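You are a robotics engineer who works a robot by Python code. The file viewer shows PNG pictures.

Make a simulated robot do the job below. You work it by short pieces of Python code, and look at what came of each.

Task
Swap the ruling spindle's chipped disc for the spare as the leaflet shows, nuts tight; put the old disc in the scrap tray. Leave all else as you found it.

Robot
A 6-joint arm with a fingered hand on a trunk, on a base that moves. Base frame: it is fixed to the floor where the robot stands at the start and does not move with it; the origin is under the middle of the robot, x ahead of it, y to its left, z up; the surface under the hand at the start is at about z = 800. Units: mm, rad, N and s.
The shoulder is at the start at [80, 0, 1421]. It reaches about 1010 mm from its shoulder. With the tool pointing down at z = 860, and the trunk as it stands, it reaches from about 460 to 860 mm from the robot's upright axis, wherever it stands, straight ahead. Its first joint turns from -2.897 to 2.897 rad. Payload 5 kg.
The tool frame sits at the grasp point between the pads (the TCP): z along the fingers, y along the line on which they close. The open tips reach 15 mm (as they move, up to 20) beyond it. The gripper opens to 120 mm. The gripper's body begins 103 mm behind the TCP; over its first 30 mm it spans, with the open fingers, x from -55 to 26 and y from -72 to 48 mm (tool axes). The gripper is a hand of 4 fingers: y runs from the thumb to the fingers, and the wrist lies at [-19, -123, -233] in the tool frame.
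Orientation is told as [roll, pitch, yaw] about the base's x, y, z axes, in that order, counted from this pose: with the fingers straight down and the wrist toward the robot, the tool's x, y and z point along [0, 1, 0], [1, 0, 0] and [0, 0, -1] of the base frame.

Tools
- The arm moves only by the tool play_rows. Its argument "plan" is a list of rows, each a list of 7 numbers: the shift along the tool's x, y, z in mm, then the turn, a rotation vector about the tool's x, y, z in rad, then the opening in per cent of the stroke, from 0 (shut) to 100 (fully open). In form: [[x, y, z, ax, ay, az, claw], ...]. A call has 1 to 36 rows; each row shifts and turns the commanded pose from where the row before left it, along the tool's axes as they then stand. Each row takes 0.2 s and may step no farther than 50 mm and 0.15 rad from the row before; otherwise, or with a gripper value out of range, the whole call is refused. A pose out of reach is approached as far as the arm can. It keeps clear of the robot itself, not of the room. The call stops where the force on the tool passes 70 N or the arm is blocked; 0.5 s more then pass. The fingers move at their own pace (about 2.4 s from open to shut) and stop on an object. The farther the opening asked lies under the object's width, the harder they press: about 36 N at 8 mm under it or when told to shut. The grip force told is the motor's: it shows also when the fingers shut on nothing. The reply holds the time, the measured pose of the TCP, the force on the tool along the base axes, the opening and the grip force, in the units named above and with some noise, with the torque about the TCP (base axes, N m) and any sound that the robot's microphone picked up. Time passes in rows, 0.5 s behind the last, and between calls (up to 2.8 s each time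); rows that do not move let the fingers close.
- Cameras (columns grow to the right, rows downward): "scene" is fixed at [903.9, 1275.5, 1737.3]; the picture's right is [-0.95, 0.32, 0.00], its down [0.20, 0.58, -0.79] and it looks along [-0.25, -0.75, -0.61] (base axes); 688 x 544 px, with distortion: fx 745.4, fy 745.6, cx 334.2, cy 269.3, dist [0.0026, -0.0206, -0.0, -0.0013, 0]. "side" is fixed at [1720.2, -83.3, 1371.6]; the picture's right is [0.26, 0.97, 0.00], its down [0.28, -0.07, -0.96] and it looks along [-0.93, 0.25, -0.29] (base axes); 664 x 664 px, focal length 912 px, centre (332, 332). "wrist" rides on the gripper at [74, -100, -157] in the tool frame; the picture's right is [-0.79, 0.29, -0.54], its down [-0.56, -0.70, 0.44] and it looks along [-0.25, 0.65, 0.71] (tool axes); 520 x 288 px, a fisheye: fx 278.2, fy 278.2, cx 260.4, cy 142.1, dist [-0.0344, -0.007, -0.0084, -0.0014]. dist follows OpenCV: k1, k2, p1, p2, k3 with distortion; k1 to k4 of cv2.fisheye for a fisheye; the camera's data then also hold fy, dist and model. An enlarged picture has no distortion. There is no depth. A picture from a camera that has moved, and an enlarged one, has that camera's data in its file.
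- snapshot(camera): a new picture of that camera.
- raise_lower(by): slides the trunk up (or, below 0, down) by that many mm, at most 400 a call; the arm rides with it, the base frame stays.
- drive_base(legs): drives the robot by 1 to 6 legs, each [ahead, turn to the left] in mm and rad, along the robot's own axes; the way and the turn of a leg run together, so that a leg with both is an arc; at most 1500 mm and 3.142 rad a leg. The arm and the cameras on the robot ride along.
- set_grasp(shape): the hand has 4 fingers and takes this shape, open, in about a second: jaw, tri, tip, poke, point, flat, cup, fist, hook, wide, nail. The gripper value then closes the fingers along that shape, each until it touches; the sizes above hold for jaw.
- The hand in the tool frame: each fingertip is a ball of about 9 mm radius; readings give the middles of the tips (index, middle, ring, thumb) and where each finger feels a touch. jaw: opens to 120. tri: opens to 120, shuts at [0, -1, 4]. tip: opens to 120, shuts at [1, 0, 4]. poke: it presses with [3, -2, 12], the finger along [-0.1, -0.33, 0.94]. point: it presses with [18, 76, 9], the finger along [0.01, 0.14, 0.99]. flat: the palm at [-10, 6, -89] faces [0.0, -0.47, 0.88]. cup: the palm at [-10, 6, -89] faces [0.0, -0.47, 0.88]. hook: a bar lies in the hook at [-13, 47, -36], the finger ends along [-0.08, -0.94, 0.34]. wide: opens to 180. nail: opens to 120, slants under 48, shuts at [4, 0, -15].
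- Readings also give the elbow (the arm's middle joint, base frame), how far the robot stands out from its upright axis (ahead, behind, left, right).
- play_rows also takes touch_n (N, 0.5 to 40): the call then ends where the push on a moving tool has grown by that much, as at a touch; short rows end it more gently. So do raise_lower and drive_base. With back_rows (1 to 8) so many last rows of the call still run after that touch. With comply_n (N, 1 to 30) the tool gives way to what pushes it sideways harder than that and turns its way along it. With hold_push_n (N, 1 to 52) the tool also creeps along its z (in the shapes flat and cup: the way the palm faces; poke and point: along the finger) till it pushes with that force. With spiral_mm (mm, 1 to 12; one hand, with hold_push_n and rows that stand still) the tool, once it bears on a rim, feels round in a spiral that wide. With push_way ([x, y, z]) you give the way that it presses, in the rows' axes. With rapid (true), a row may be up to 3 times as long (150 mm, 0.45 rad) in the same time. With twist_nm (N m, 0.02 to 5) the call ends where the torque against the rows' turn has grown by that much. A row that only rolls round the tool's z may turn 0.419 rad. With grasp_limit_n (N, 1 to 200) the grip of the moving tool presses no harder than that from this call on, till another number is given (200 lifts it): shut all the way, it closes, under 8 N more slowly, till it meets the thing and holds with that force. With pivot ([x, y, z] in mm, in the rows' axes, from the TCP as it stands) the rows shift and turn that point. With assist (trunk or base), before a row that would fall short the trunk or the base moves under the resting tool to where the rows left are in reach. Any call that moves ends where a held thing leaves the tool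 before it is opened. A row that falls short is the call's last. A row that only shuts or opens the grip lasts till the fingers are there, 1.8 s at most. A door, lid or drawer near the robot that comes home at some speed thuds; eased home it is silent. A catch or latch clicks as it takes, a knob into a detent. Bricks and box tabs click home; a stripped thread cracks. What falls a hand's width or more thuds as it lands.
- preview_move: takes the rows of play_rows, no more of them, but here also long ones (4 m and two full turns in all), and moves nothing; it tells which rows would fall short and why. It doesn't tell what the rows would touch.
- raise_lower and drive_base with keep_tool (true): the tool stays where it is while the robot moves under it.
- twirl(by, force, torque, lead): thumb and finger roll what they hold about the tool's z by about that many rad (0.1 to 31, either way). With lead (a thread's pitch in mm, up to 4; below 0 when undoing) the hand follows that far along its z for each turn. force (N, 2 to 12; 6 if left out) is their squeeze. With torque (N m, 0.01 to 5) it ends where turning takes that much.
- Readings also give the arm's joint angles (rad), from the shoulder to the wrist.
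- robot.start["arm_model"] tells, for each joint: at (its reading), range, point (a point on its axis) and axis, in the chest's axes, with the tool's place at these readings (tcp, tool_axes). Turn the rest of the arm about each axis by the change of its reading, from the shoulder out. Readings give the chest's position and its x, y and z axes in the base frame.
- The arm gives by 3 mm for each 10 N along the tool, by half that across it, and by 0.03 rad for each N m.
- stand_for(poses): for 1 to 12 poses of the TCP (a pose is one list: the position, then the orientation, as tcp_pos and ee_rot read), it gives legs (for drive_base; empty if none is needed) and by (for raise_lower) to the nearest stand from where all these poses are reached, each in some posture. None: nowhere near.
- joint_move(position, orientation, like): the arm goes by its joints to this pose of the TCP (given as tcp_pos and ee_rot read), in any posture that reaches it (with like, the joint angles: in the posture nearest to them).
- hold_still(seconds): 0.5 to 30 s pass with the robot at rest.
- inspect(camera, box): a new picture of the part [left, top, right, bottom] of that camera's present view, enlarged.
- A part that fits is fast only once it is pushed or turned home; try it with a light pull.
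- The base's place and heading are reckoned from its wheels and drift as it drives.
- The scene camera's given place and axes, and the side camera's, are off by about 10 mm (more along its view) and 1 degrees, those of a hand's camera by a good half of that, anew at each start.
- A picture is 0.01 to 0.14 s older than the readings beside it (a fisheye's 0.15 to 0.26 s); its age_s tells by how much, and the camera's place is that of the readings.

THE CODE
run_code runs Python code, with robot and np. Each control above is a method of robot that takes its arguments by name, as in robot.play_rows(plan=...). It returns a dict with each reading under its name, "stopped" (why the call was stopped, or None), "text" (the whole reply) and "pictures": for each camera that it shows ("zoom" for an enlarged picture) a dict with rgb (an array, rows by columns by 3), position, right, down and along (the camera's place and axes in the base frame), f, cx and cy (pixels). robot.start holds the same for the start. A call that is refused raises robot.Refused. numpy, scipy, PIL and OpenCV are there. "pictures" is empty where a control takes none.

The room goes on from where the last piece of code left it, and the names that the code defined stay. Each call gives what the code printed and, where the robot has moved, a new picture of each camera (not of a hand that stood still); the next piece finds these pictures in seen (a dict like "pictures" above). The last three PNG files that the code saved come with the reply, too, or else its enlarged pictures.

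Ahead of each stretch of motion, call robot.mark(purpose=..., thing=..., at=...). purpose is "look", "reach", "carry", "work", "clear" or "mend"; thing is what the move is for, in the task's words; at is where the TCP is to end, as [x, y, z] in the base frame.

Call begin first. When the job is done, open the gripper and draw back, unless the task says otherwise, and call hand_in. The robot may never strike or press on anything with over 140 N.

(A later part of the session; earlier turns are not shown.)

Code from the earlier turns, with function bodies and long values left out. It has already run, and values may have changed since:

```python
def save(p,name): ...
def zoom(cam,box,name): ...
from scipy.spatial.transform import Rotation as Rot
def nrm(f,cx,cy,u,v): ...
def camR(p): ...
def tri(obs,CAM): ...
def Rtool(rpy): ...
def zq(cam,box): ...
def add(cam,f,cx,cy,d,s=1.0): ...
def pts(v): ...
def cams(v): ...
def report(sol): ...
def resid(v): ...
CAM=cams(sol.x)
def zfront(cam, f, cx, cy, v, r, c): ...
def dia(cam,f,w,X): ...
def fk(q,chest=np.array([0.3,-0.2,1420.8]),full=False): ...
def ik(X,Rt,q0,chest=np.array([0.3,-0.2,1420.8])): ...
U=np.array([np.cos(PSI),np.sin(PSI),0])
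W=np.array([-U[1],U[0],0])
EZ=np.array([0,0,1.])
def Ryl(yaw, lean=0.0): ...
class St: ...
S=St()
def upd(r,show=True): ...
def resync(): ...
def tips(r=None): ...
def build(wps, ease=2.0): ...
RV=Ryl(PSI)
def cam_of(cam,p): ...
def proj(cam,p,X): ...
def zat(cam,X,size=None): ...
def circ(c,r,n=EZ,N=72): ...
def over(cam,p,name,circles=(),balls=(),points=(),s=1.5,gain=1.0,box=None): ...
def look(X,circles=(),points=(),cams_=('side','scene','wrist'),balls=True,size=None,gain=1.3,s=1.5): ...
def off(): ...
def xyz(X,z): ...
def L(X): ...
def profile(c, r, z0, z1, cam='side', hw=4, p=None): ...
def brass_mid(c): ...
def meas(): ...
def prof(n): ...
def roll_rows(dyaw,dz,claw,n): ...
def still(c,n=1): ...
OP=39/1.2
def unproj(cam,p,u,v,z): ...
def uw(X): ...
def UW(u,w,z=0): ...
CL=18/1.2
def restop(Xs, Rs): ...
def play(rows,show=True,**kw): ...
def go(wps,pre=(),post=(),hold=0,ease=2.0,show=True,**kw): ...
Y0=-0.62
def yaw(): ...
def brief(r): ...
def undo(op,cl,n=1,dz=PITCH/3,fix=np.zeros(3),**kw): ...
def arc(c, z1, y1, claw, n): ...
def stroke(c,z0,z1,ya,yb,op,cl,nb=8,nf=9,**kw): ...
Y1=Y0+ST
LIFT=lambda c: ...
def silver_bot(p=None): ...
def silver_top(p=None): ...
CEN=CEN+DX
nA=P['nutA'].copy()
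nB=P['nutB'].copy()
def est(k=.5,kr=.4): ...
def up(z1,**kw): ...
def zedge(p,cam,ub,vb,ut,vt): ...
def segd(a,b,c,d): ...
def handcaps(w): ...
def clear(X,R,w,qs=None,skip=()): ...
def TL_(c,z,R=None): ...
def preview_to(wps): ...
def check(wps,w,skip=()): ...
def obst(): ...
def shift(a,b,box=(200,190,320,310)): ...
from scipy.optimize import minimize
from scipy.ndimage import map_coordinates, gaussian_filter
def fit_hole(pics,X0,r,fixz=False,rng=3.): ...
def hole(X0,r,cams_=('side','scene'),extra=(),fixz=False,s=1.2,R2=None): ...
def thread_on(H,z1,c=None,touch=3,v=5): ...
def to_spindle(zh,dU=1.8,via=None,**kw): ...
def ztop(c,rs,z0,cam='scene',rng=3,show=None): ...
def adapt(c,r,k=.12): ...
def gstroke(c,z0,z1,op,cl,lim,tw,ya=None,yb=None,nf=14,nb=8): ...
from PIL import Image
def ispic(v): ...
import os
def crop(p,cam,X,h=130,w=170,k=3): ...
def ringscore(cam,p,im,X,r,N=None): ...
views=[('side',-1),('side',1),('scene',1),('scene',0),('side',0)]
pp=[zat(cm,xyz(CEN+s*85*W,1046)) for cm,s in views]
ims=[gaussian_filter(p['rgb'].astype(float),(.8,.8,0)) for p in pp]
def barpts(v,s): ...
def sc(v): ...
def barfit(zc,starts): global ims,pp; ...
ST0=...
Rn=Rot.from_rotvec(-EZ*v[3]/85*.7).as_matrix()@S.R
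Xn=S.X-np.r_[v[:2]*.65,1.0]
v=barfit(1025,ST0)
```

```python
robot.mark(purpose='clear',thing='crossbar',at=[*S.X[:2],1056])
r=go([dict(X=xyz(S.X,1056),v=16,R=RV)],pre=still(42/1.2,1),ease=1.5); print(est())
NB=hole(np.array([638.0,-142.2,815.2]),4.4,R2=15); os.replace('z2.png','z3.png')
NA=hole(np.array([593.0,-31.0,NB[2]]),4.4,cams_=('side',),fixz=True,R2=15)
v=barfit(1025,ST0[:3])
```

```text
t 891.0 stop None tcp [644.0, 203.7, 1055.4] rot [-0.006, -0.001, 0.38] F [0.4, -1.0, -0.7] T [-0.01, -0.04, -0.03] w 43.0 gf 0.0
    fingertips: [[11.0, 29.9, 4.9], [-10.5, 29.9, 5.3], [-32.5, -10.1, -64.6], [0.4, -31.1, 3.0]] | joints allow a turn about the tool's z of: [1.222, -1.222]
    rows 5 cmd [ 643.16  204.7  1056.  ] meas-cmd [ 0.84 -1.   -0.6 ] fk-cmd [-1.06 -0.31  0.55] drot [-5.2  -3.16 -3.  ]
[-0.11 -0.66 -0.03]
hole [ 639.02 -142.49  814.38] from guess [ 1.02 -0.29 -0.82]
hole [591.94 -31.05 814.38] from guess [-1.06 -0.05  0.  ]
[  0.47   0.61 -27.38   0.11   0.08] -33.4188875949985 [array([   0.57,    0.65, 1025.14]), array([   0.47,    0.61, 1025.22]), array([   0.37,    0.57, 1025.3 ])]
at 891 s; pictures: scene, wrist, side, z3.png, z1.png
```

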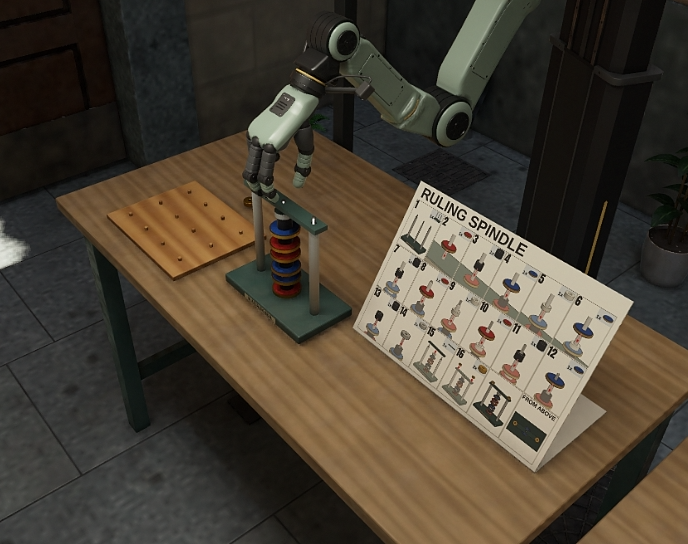

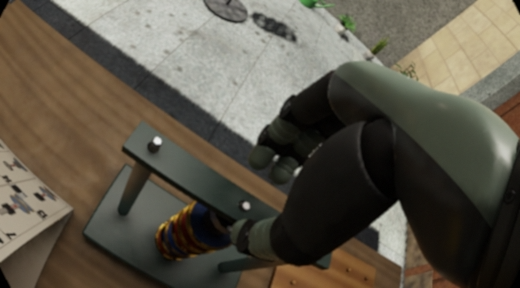

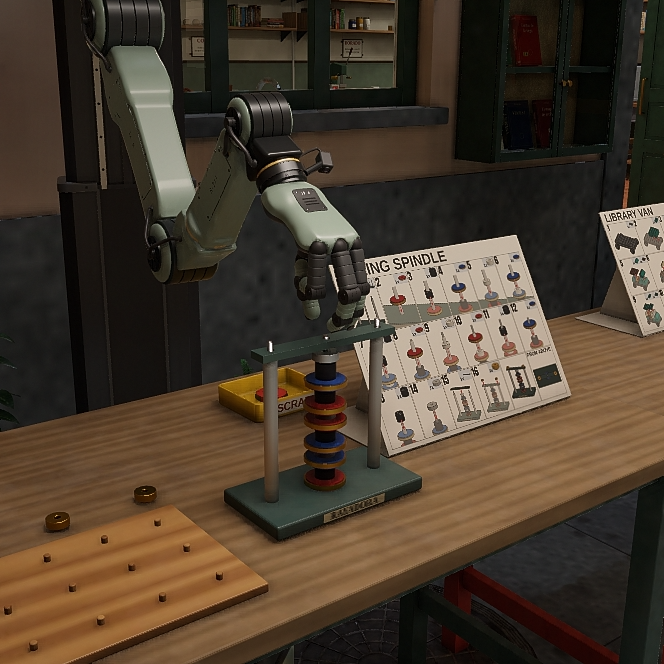

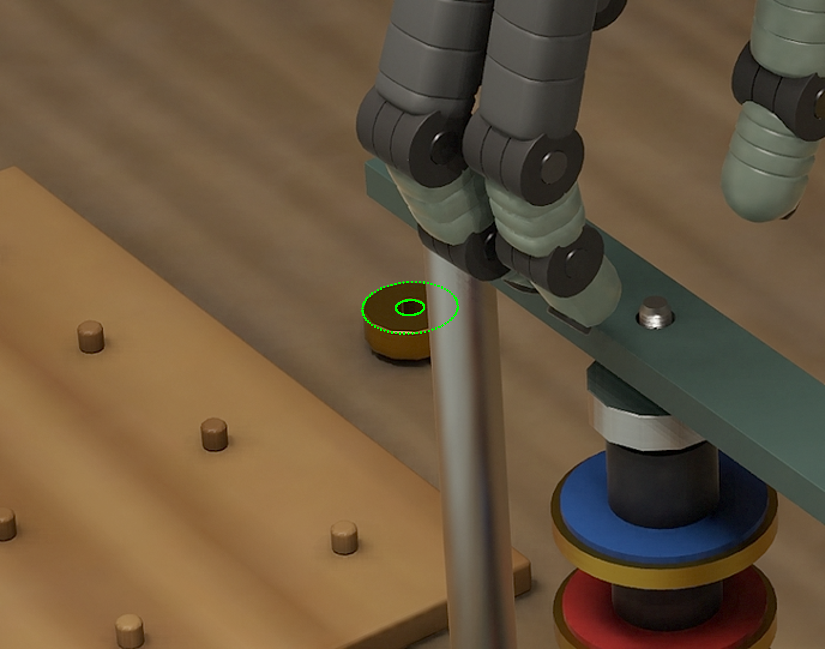

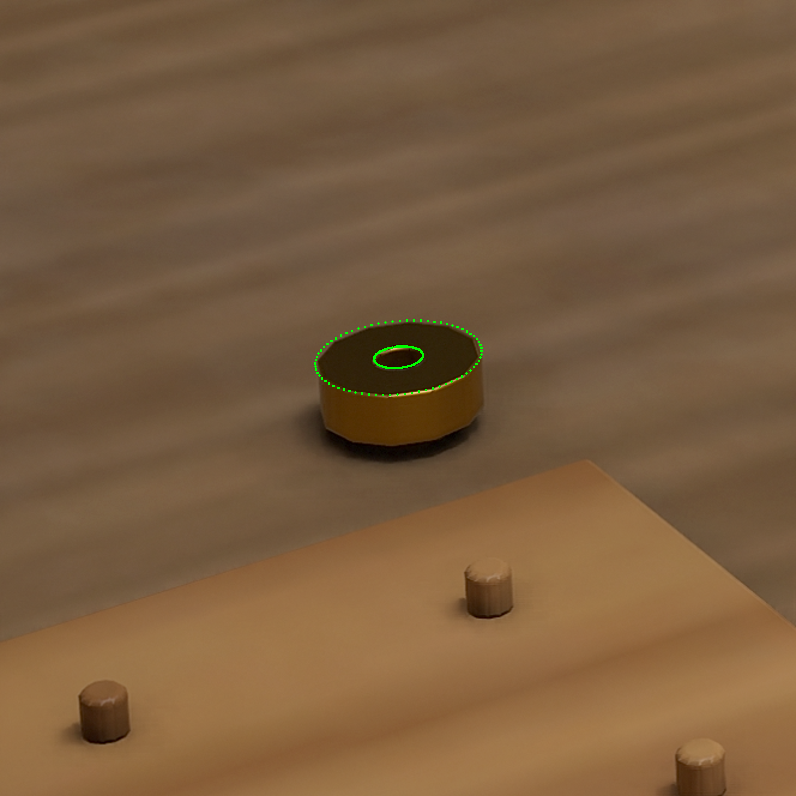

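```python
NA=np.array([592.5,-31.1,814.5]); tg=xyz(NA-.6*U,815.9)
robot.mark(purpose='reach',thing='brass nut',at=list(tg))
wps=[dict(X=xyz(S.X,1078),b=20),dict(X=UW(555,-190,1074),b=70,R=RV),dict(X=xyz(tg,920),b=50,w=41),dict(X=xyz(tg,840),v=20)]
r=go(wps); print(est())
r=go([dict(X=tg,R=RV,v=8)],ease=1.5,touch_n=4)
o=look(NA,circles=[(NA,15)],cams_=('side','wrist'),s=1.2)
```

```text
t 894.6 stop None tcp [592.9, -30.0, 840.7] rot [0.002, 0.002, 0.378] F [0.4, 0.9, 0.9] T [0.01, 0.03, 0.0] w 43.0 gf 0.0
    fingertips: [[11.0, 29.9, 4.9], [-10.5, 29.9, 5.3], [-32.5, -10.1, -64.6], [0.4, -31.1, 3.0]] | joints allow a turn about the tool's z of: [2.269, -1.745]
    rows 17 cmd [591.94 -31.32 840.  ] meas-cmd [0.96 1.32 0.7 ] fk-cmd [-0.8   0.62  0.26] drot [ 1.11  2.6  -5.  ]
[0.08 0.97 0.48]
t 896.1 stop None tcp [591.9, -30.1, 814.6] rot [0.002, 0.002, 0.378] F [0.2, -0.5, 0.2] T [0.0, 0.02, -0.01] w 43.0 gf 0.0
    fingertips: [[11.0, 29.9, 4.9], [-10.5, 29.9, 5.3], [-32.5, -10.1, -64.6], [0.4, -31.1, 3.0]] | joints allow a turn about the tool's z of: [2.618, -2.443]
    rows 5 cmd [591.94 -31.32 815.9 ] meas-cmd [-0.04  1.22 -1.3 ] fk-cmd [-1.83  1.24 -0.52] drot [ 1.11  2.6  -5.  ]
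side f,cx,cy 5506.1 1460.8 -627.8
wrist f,cx,cy 1009.8 253.1 34.6
at 896 s; pictures: scene, wrist, side, z1.png, z2.png
```

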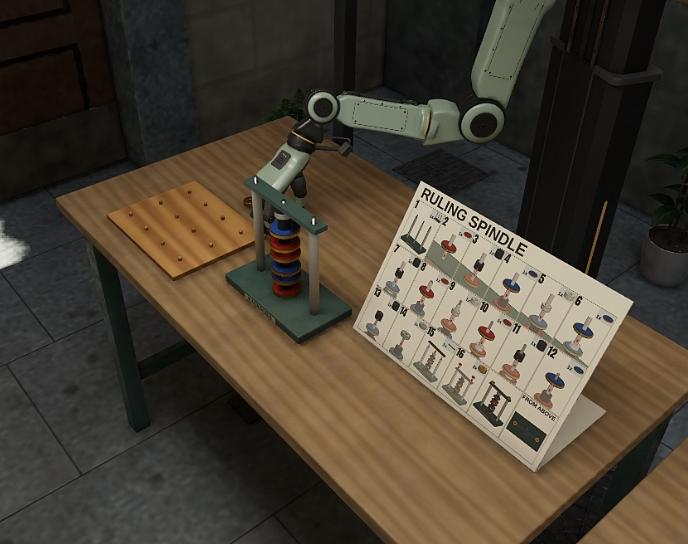

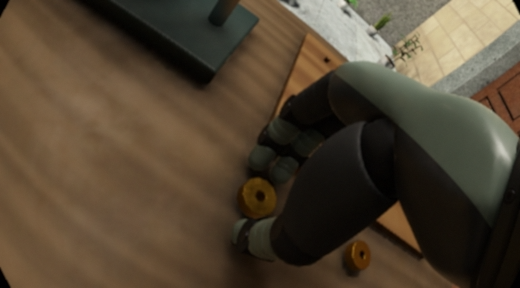

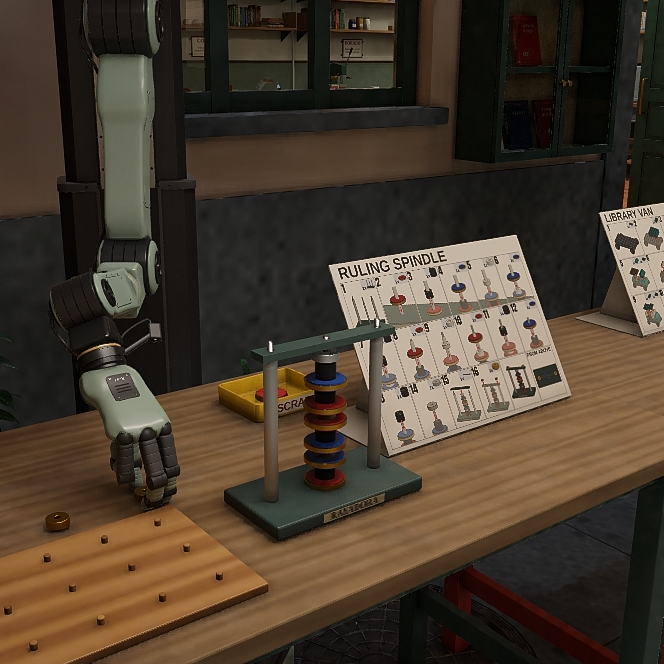

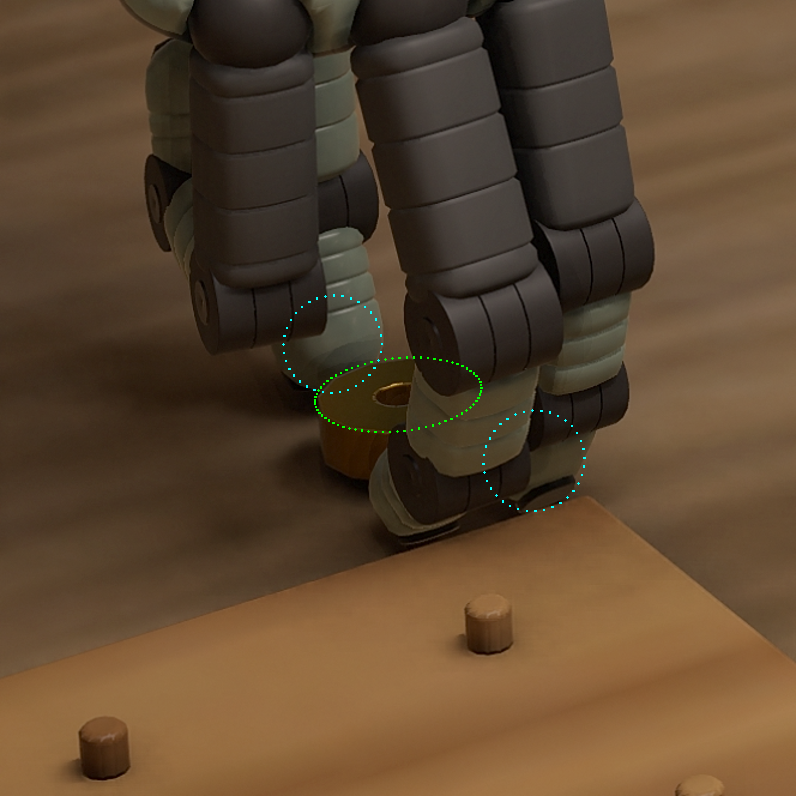

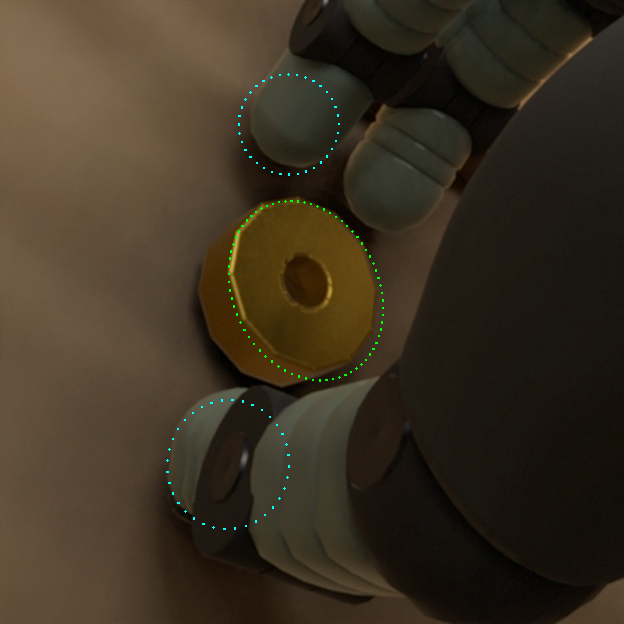

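```python
r=play(still(CL,1),grasp_limit_n=8)
robot.mark(purpose='carry',thing='brass nut',at=[*nA[:2],1046])
r=go([dict(X=xyz(S.X,S.X[2]+8),v=5)],ease=1.5)
o=look(NA+8*EZ,circles=[(NA+8*EZ,15)],cams_=('side',),s=1.2)
tch=[l for l in r['text'].split('\n') if l.startswith('touch')][0]; print(tch)
```

```text
t 897.6 stop None tcp [591.8, -30.0, 814.9] rot [0.002, 0.002, 0.378] F [-1.0, -0.7, -0.1] T [-0.04, 0.02, -0.01] w 23.0 gf 6.2
    mean force: [0.33, 0.17, 0.19] | fingertips: [[11.4, 18.5, 3.9], [-11.2, 20.0, 5.3], [-33.0, -8.2, -72.4], [-0.1, -22.2, 2.5]] | touch: [[7.2, 12.8, 3.9], [-6.4, 13.8, 5.1], -, [0.7, -13.1, 3.4]] | joints allow a turn about the tool's z of: [2.618, -2.443]
    rows 1 cmd [591.94 -31.32 815.9 ] meas-cmd [-0.14  1.32 -1.  ] fk-cmd [-1.53  1.15  0.34] drot [ 1.11  2.6  -5.  ]
t 898.9 stop None tcp [590.6, -31.4, 823.6] rot [0.002, 0.002, 0.378] F [0.2, 0.6, -0.3] T [-0.01, 0.0, -0.01] w 22.9 gf 8.0
    fingertips: [[11.4, 18.5, 3.9], [-12.5, 20.4, 4.8], [-32.9, -5.5, -78.0], [1.3, -21.5, 3.4]] | touch: [[7.5, 12.8, 4.1], [-8.1, 14.2, 4.7], -, [-0.3, -12.8, 2.5]] | joints allow a turn about the tool's z of: [2.443, -2.269]
    rows 4 cmd [591.94 -31.32 823.9 ] meas-cmd [-1.34 -0.08 -0.3 ] fk-cmd [-1.74  0.91 -0.6 ] drot [ 1.11  2.6  -5.  ]
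side f,cx,cy 5506.1 1460.8 -591.6
touch: [[7.5, 12.8, 4.1], [-8.1, 14.2, 4.7], -, [-0.3, -12.8, 2.5]]
at 899 s; pictures: scene, wrist, side, z1.png
```

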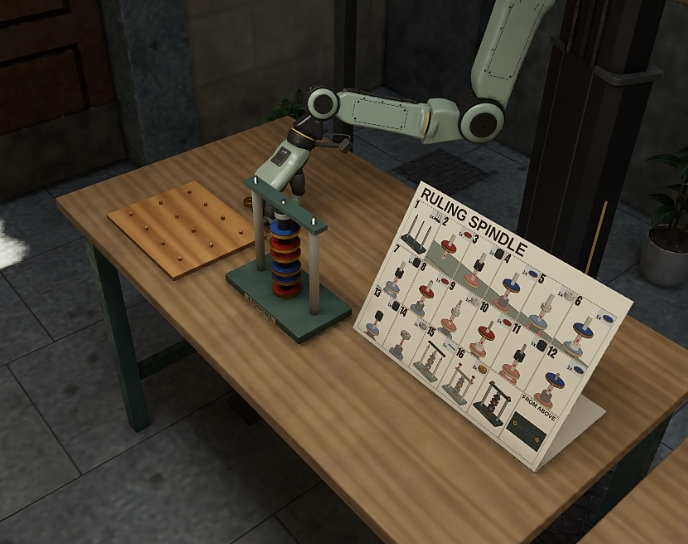

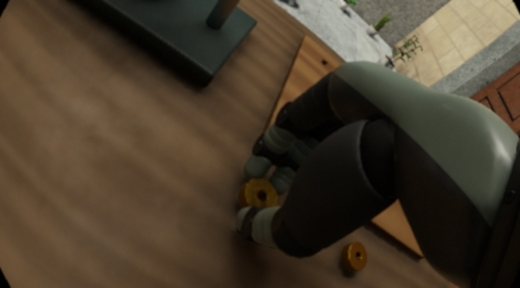

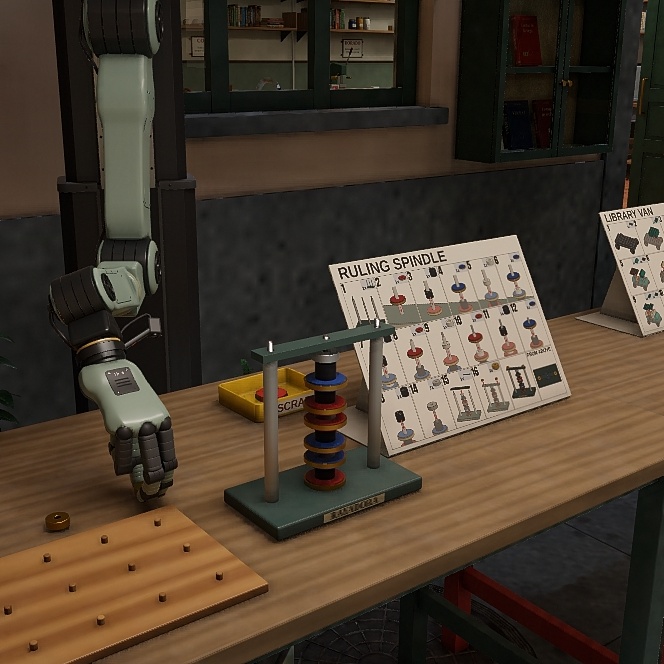

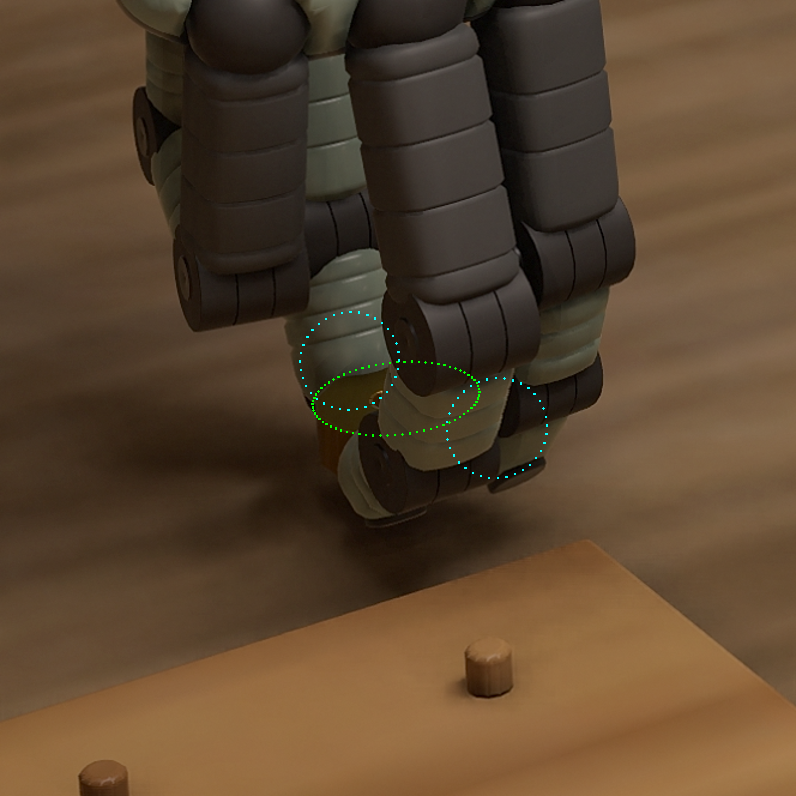

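```python
cA=xyz(nA,0); cB=xyz(nB,0); tg=cA-0.5*U
wps=[dict(X=xyz(S.X,S.X[2]+6),b=0,v=9),dict(X=xyz(S.X,930),b=50),dict(X=UW(560,-230,1086),b=60),dict(X=xyz(tg,1082),b=20),dict(X=xyz(tg,1056.5),v=12,R=RV)]
r=go(wps); print(est())
H=hole(xyz(cA,S.X[2]-2),4.4,extra=[(xyz(cA,1037),3)],R2=15)
```

```text
t 902.9 stop None tcp [675.7, 123.4, 1055.7] rot [0.003, -0.002, 0.387] F [0.3, 1.0, -0.2] T [0.03, -0.04, 0.01] w 22.3 gf 8.1
    fingertips: [[11.4, 18.5, 3.9], [-12.2, 18.7, 5.0], [-32.9, -5.5, -78.0], [0.2, -21.3, 2.2]] | touch: [[7.4, 12.5, 3.6], [-8.1, 13.3, 4.9], -, [0.4, -13.4, 2.8]] | joints allow a turn about the tool's z of: [1.396, -1.222]
    rows 18 cmd [ 675.48  123.49 1056.5 ] meas-cmd [ 0.22 -0.09 -0.8 ] fk-cmd [-1.15  0.53  0.54] drot [ 3.53 -0.73  4.  ]
[-0.47  0.22 -0.13]
hole [ 677.11  122.48 1055.55] from guess [ 1.16 -1.2   1.12]
at 903 s; pictures: scene, wrist, side, z1.png, z2.png
```

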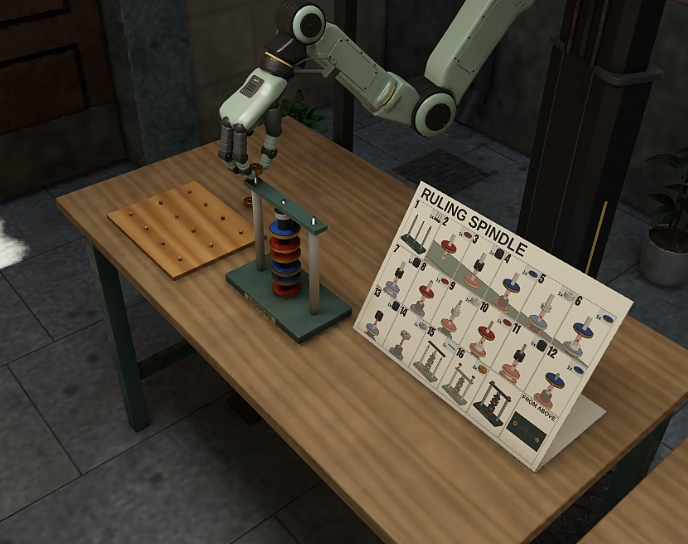

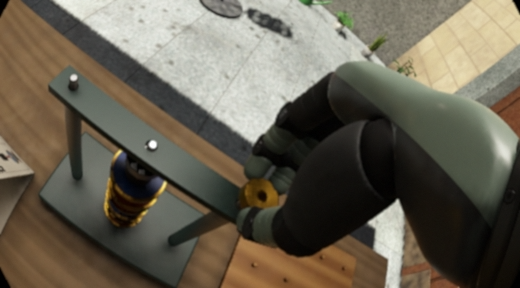

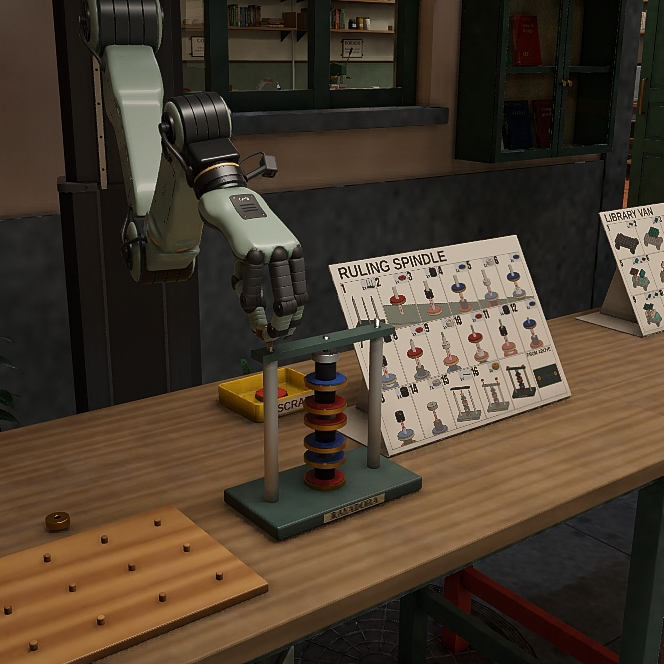

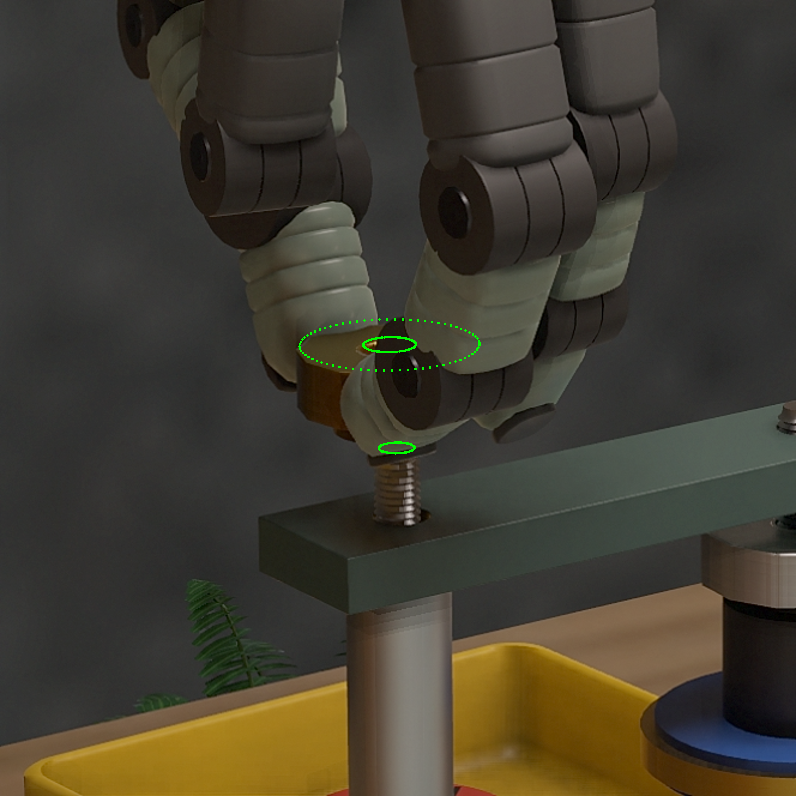

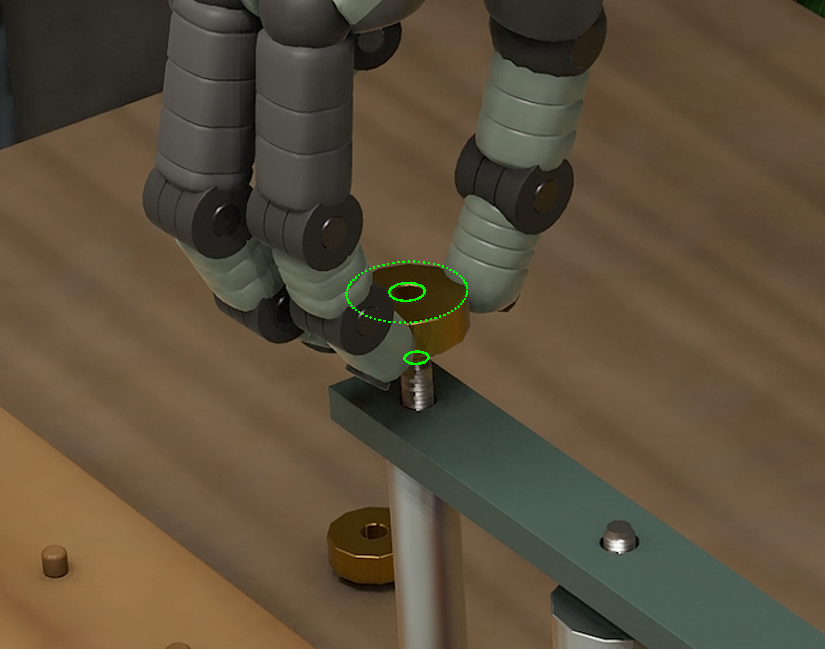

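```python
def nutfit(X0,rin=4.4,rout=14.75):
    P={c:zat(c,X0-8*EZ) for c in ('side','scene')}; IM={c:gaussian_filter(p['rgb'].astype(float),(.8,.8,0)) for c,p in P.items()}
    def part(cam,X,r,a0,a1):
        # a: angle from the picture's right, counted towards the far side
        C,R=CAM[cam]; h=(X-C)*[1,1,0]; h/=np.linalg.norm(h); rt=np.cross(h,EZ); t=np.radians(np.linspace(a0,a1,30))[:,None]
        ring=lambda t:X+r*(np.cos(t)*rt+np.sin(t)*h)
        uv=proj(cam,P[cam],ring(t)); tg_=proj(cam,P[cam],ring(t+.02))-proj(cam,P[cam],ring(t-.02)); n=np.c_[tg_[:,1],-tg_[:,0]]; n/=np.linalg.norm(n,axis=1)[:,None]
        f=lambda q:np.stack([map_coordinates(IM[cam][...,k],[q[:,1]-.5,q[:,0]-.5],order=1) for k in range(3)],1)
        return np.sqrt(np.linalg.norm(f(uv+1.3*n)-f(uv-1.3*n),axis=1)).mean()
    def s(X): return -(part('scene',X,rin,0,350)+.7*part('scene',X,rout,-80,100)+.7*part('side',X,rout,105,240)+.4*part('side',X,rin,130,230))
    g=np.arange(-3,3.01,.6); b=min(((s(X0+np.array([a,b,c])),a,b,c) for a in g for b in g for c in np.arange(-1.8,1.81,.6)))
    v0=X0+b[1:]; o=minimize(s,v0,method='Nelder-Mead',options=dict(xatol=.02,initial_simplex=v0+np.r_[np.zeros((1,3)),.3*np.eye(3)]))
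    for i,c in enumerate(P):
        uv=proj(c,P[c],o.x-6*EZ)[0]; over(c,P[c],f'z{i+1}.png',[(o.x,rin),(o.x,rout)],gain=1.8,s=3)
        im=Image.open(f'z{i+1}.png'); im.crop([int(uv[0]*3-420),int(uv[1]*3-330),int(uv[0]*3+420),int(uv[1]*3+430)]).save(f'z{i+1}.png')
    print('nut',o.x,'from guess',o.x-X0); return o.x
H=nutfit(xyz(cA,1054.4))
```

```text
nut [ 677.55  121.85 1054.95] from guess [ 1.61 -1.83  0.55]
at 903 s; pictures: z1.png, z2.png
```

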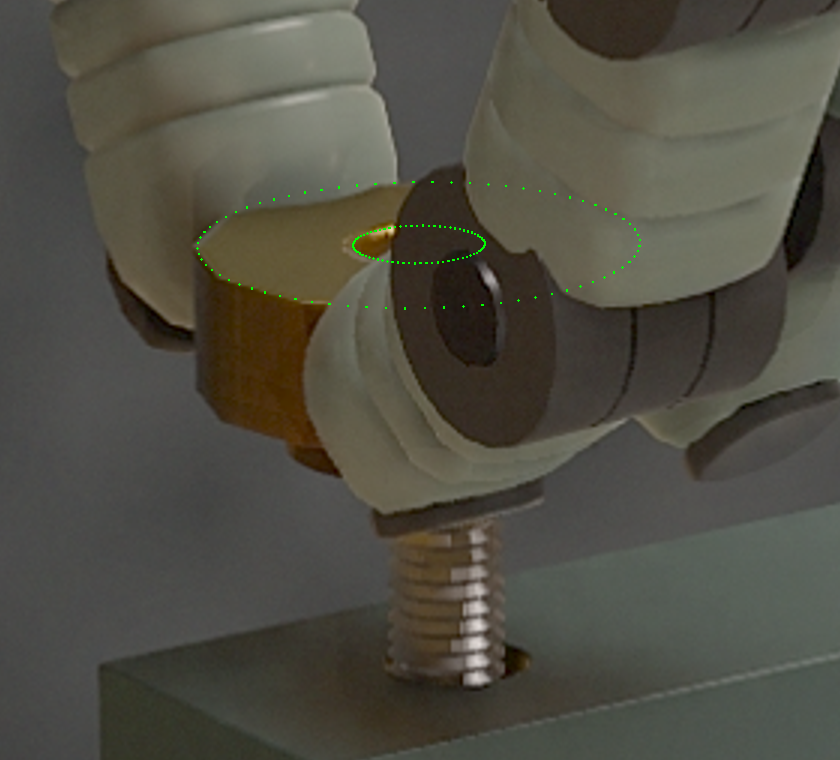

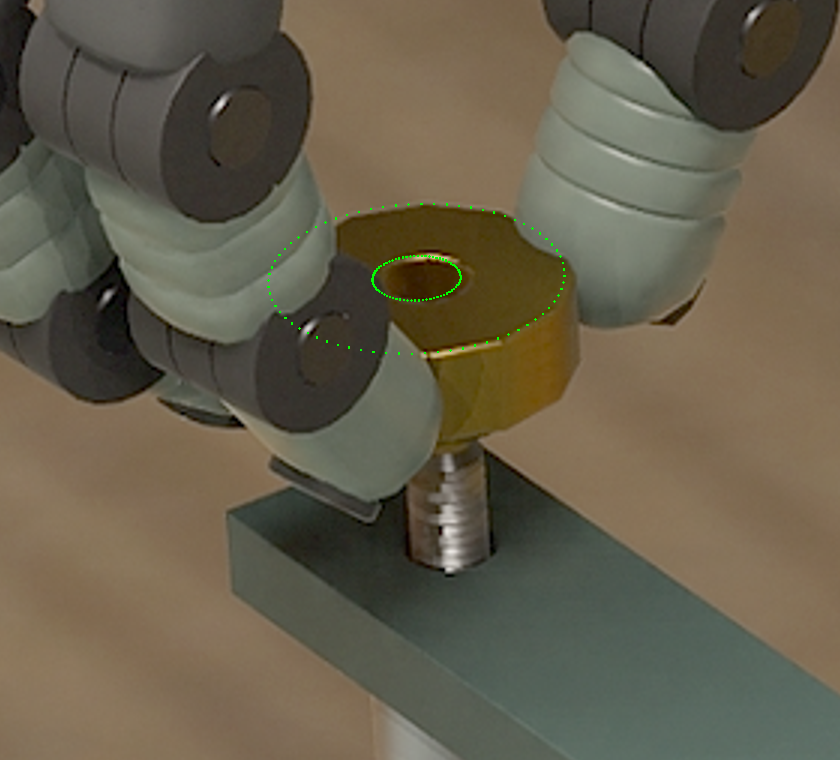

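```python
H=np.array([676.9,122.1,1055.]); cs=np.array([675.8,123.8,0])
r=thread_on(H,1044.9,c=cs,touch=3,v=2.5)
H2=nutfit(xyz(cs,1044.6))
```

```text
t 904.3 stop None tcp [673.8, 124.7, 1046.0] rot [0.003, -0.002, 0.387] F [0.7, 0.3, -0.3] T [0.0, 0.02, 0.04] w 22.2 gf 7.2
    fingertips: [[11.4, 18.5, 3.9], [-12.2, 18.7, 5.0], [-32.9, -5.5, -78.0], [0.2, -21.3, 2.2]] | touch: [[6.9, 12.5, 4.1], [-7.9, 13.7, 5.1], -, [-0.2, -13.3, 2.6]] | joints allow a turn about the tool's z of: [1.396, -1.222]
    rows 6 cmd [ 674.15  125.3  1044.9 ] meas-cmd [-0.35 -0.6   1.1 ] fk-cmd [-0.12 -0.83  1.1 ] drot [ 2.12 -0.44  2.4 ]
nut [ 676.61  123.96 1044.  ] from guess [ 0.81  0.16 -0.6 ]
at 904 s; pictures: scene, wrist, side, z1.png, z2.png
```

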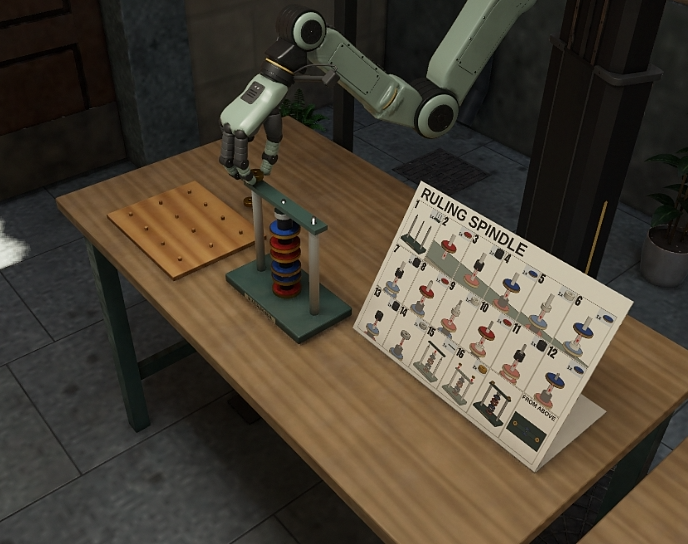

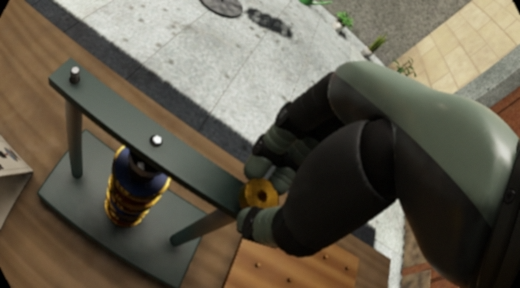

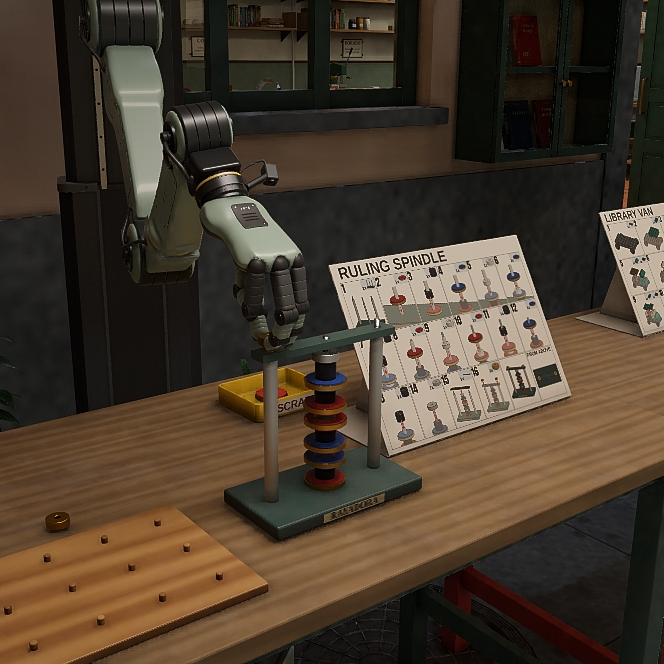

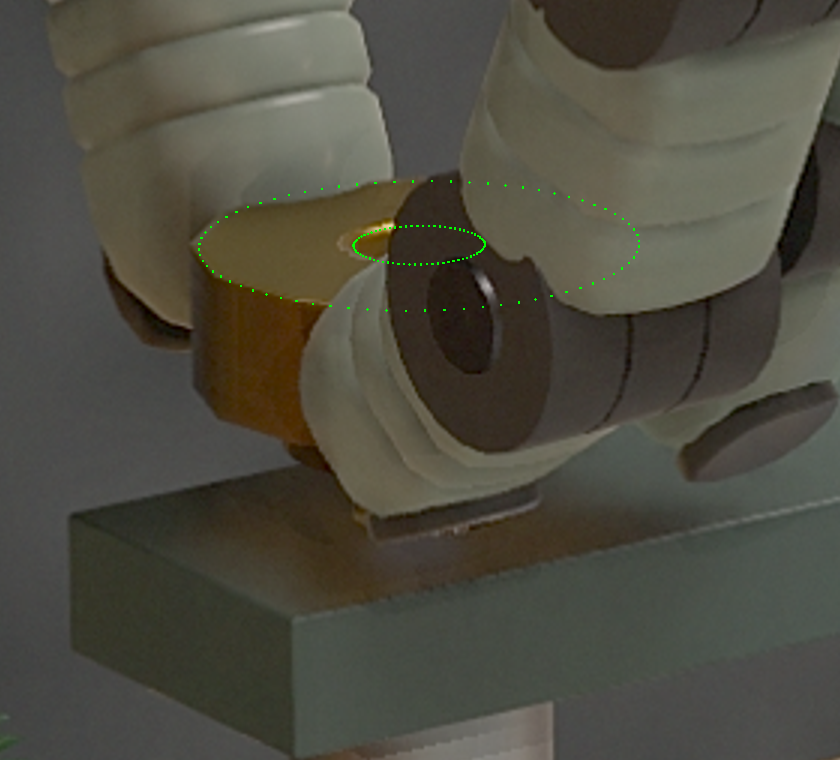

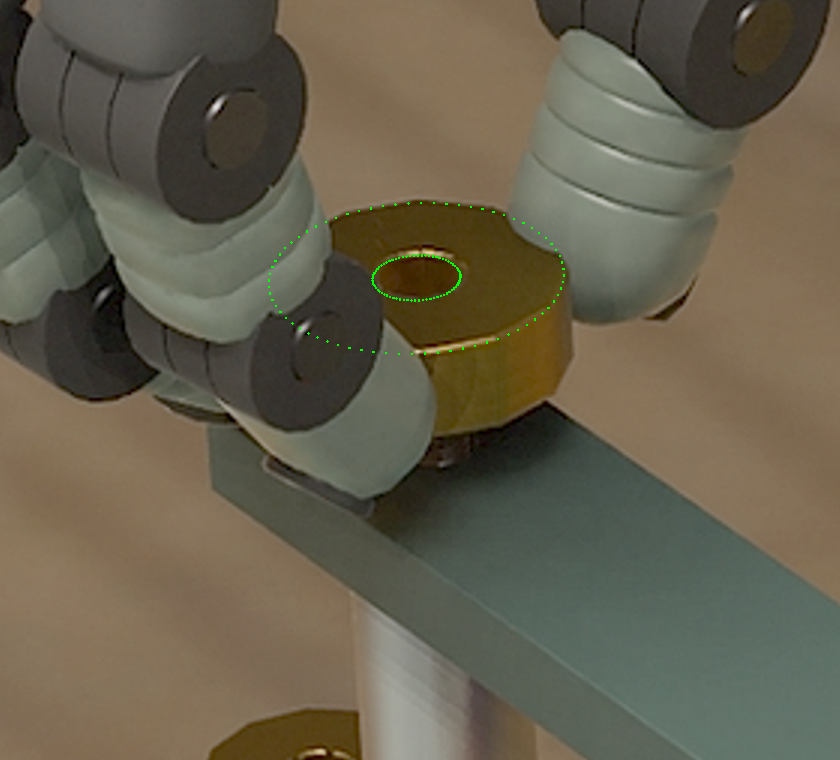

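```python
robot.mark(purpose='work',thing='brass nut',at=[*cA[:2],1040.8])
c=np.array([675.8,123.9,0])
PC=S.R.T@(xyz(c,S.X[2])-S.X); f,_,_=arc(c,1044.2,Y0,CL,6); PC=np.zeros(3)
r=play(f,show=False); print(brief(r),'top',ztop(cA,[4.5,14.7],1044,rng=2))
z=1045.2
for k in range(3):
    r=stroke(c,z,z-.42-.4,Y1,Y0,OP,CL,grasp_limit_n=8); z-=.417; c=adapt(c,r,.1)
    print(k,brief(r),'top',ztop(cA,[4.5,14.7],z-1.2,rng=2,show='z1.png'),c)
    if r['stopped']: break
```

```text
t 905.9 stop None F [1.0, 0.0, 2.3] T [-0.03, -0.02, 0.01] gf 8.1 z 1044.2 d [-0.7  -0.64  1.2 ] [-0.94  0.72  1.56] touch: [[6.9, 12.8, 4.2], [-8.2, 13.8, 4.9], -, [-0.6, -13.3, 3.0]] top 1044.3
0 t 911.8 stop None F [-1.6, 0.2, -0.4] T [0.03, 0.04, 0.02] gf 8.0 z 1044.4 d [ 0.2  -0.2   0.82] [-1.32  0.76  1.64] touch: [[8.0, 13.8, 4.9], [-7.8, 12.2, 4.2], -, [-1.1, -13.9, 2.2]] top 1043.83 [675.67 124.     0.  ]
1 t 918.3 stop None F [1.5, 0.5, 0.1] T [-0.03, -0.03, 0.05] gf 8.1 z 1044.0 d [ 0.13 -0.1   0.84] [-1.06  0.27  1.87] touch: [[8.4, 13.0, 4.3], [-5.9, 14.3, 4.3], -, [-0.2, -14.4, 3.1]] top 1043.47 [675.83 123.97   0.  ]
2 t 924.6 stop None F [-0.1, 2.5, 0.5] T [0.02, -0.02, 0.05] gf 8.2 z 1043.5 d [0.07 0.23 1.35] [-0.24 -0.25  2.3 ] touch: [[9.7, 13.4, 3.2], [-5.9, 13.7, 3.9], -, [-0.5, -13.8, 2.6]] top 1043.1 [675.94 124.19   0.  ]
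at 925 s; pictures: scene, wrist, side, z1.png
```

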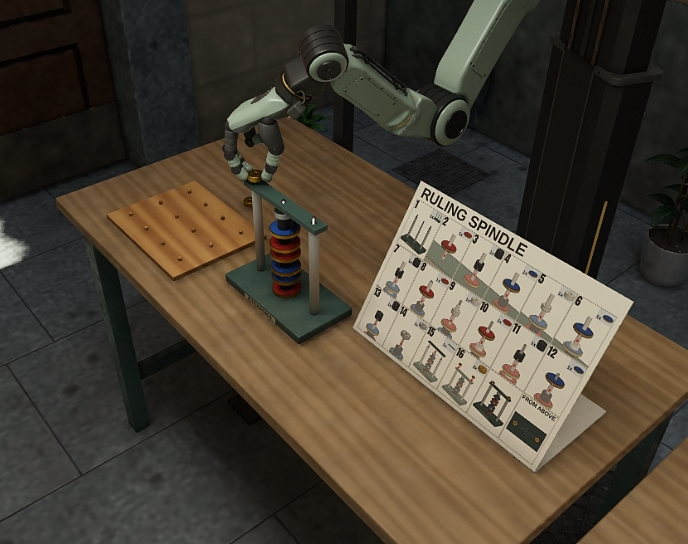

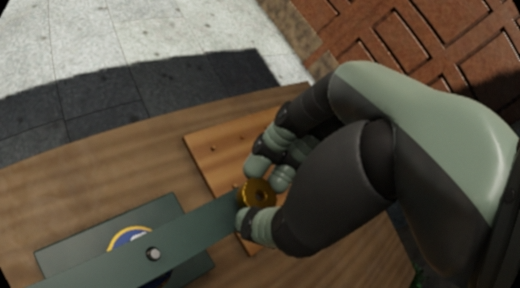

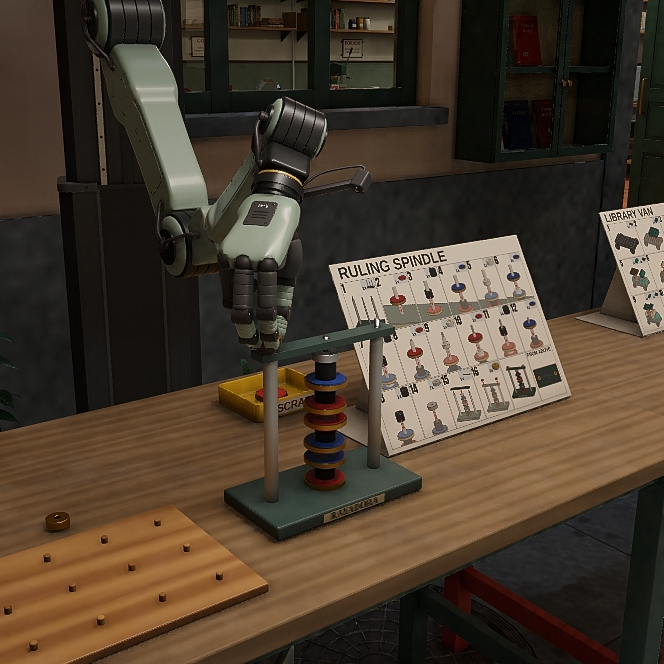

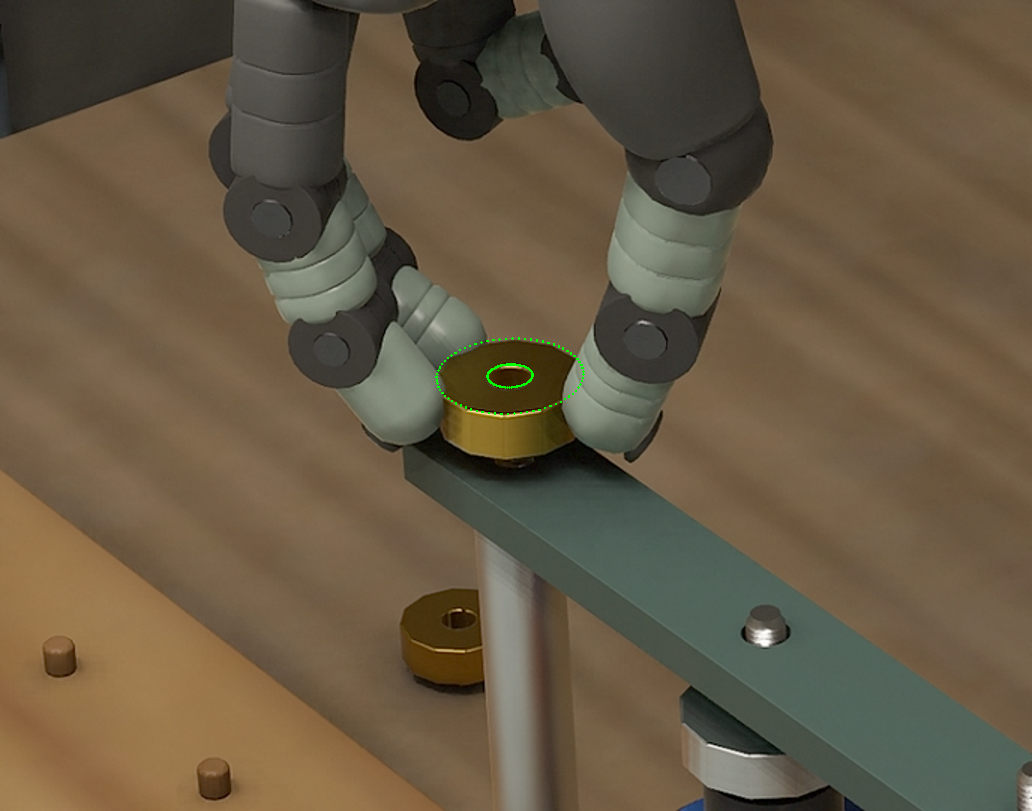

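```python
z-=.2
for k in range(7):
    r=stroke(c,z,z-.42-.15,Y1,Y0,OP,CL,grasp_limit_n=8); z-=.417; c=adapt(c,r,.06)
    print(k,brief(r),'top',ztop(cA,[4.5,14.7],z-.7,rng=2,show='z1.png'),c)
    if r['stopped'] or abs(r['torque'][2])>.12: break
```

```text
0 t 930.9 stop None F [-0.9, 2.8, 0.7] T [0.01, 0.07, 0.02] gf 8.1 z 1043.2 d [-2.04  1.01  0.92] [-1.38 -0.04  1.12] touch: [[8.2, 13.7, 3.6], [-8.8, 13.2, 4.1], -, [0.8, -13.7, 3.1]] top 1042.68 [675.98 124.36   0.  ]
1 t 936.9 stop None F [-1.1, 2.4, 1.9] T [0.02, -0.01, 0.03] gf 8.6 z 1042.8 d [-1.68  1.04  0.84] [ 0.82 -0.58  2.08] touch: [[7.3, 14.2, 5.1], [-6.8, 12.7, 4.0], -, [1.4, -13.1, 3.8]] top 1042.26 [675.99 124.52   0.  ]
2 t 943.4 stop None F [1.2, 1.7, 0.2] T [0.0, -0.01, 0.04] gf 7.6 z 1042.3 d [ 0.01 -0.82  0.55] [ 0.1  -0.58  0.21] touch: [[7.7, 12.6, 5.2], [-7.5, 14.6, 4.7], -, [-0.8, -14.4, 3.2]] top 1041.9 [676.11 124.57   0.  ]
3 t 949.8 stop None F [1.2, 3.5, 0.3] T [0.02, 0.01, 0.05] gf 8.1 z 1041.9 d [-0.31 -0.97  0.47] [ 0.26 -0.38  0.7 ] touch: [[7.6, 12.9, 5.1], [-5.8, 14.7, 4.4], -, [-2.5, -13.4, 4.2]] top 1041.53 [676.28 124.72   0.  ]
4 t 956.1 stop None F [1.9, 2.9, -0.1] T [0.0, -0.02, -0.01] gf 8.2 z 1041.5 d [-1.48 -1.02  0.09] [-0.05 -1.08  0.54] touch: [[9.7, 13.7, 3.9], [-7.9, 12.9, 4.5], -, [-0.3, -14.1, 2.6]] top 1041.06 [676.46 124.81   0.  ]
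5 t 962.6 stop None F [0.0, 2.9, 1.4] T [0.03, 0.01, 0.05] gf 8.0 z 1041.1 d [-1.66 -1.11  0.01] [ 0.17 -1.18  0.99] touch: [[7.0, 14.0, 4.5], [-7.8, 11.6, 3.3], -, [1.3, -14.2, 3.9]] top 1040.7 [676.55 124.96   0.  ]
6 t 972.7 stop None F [-5.3, -1.5, 1.0] T [0.03, 0.0, 0.02] gf 7.9 z 1040.7 d [-3.25 -2.06 -0.28] [-3.92 -1.76 -1.23] touch: [[9.6, 15.2, 4.0], [-7.6, 12.9, 3.9], -, [-0.1, -12.6, 4.1]] top 1040.33 [676.23 125.04   0.  ]
at 973 s; pictures: scene, wrist, side, z1.png
```

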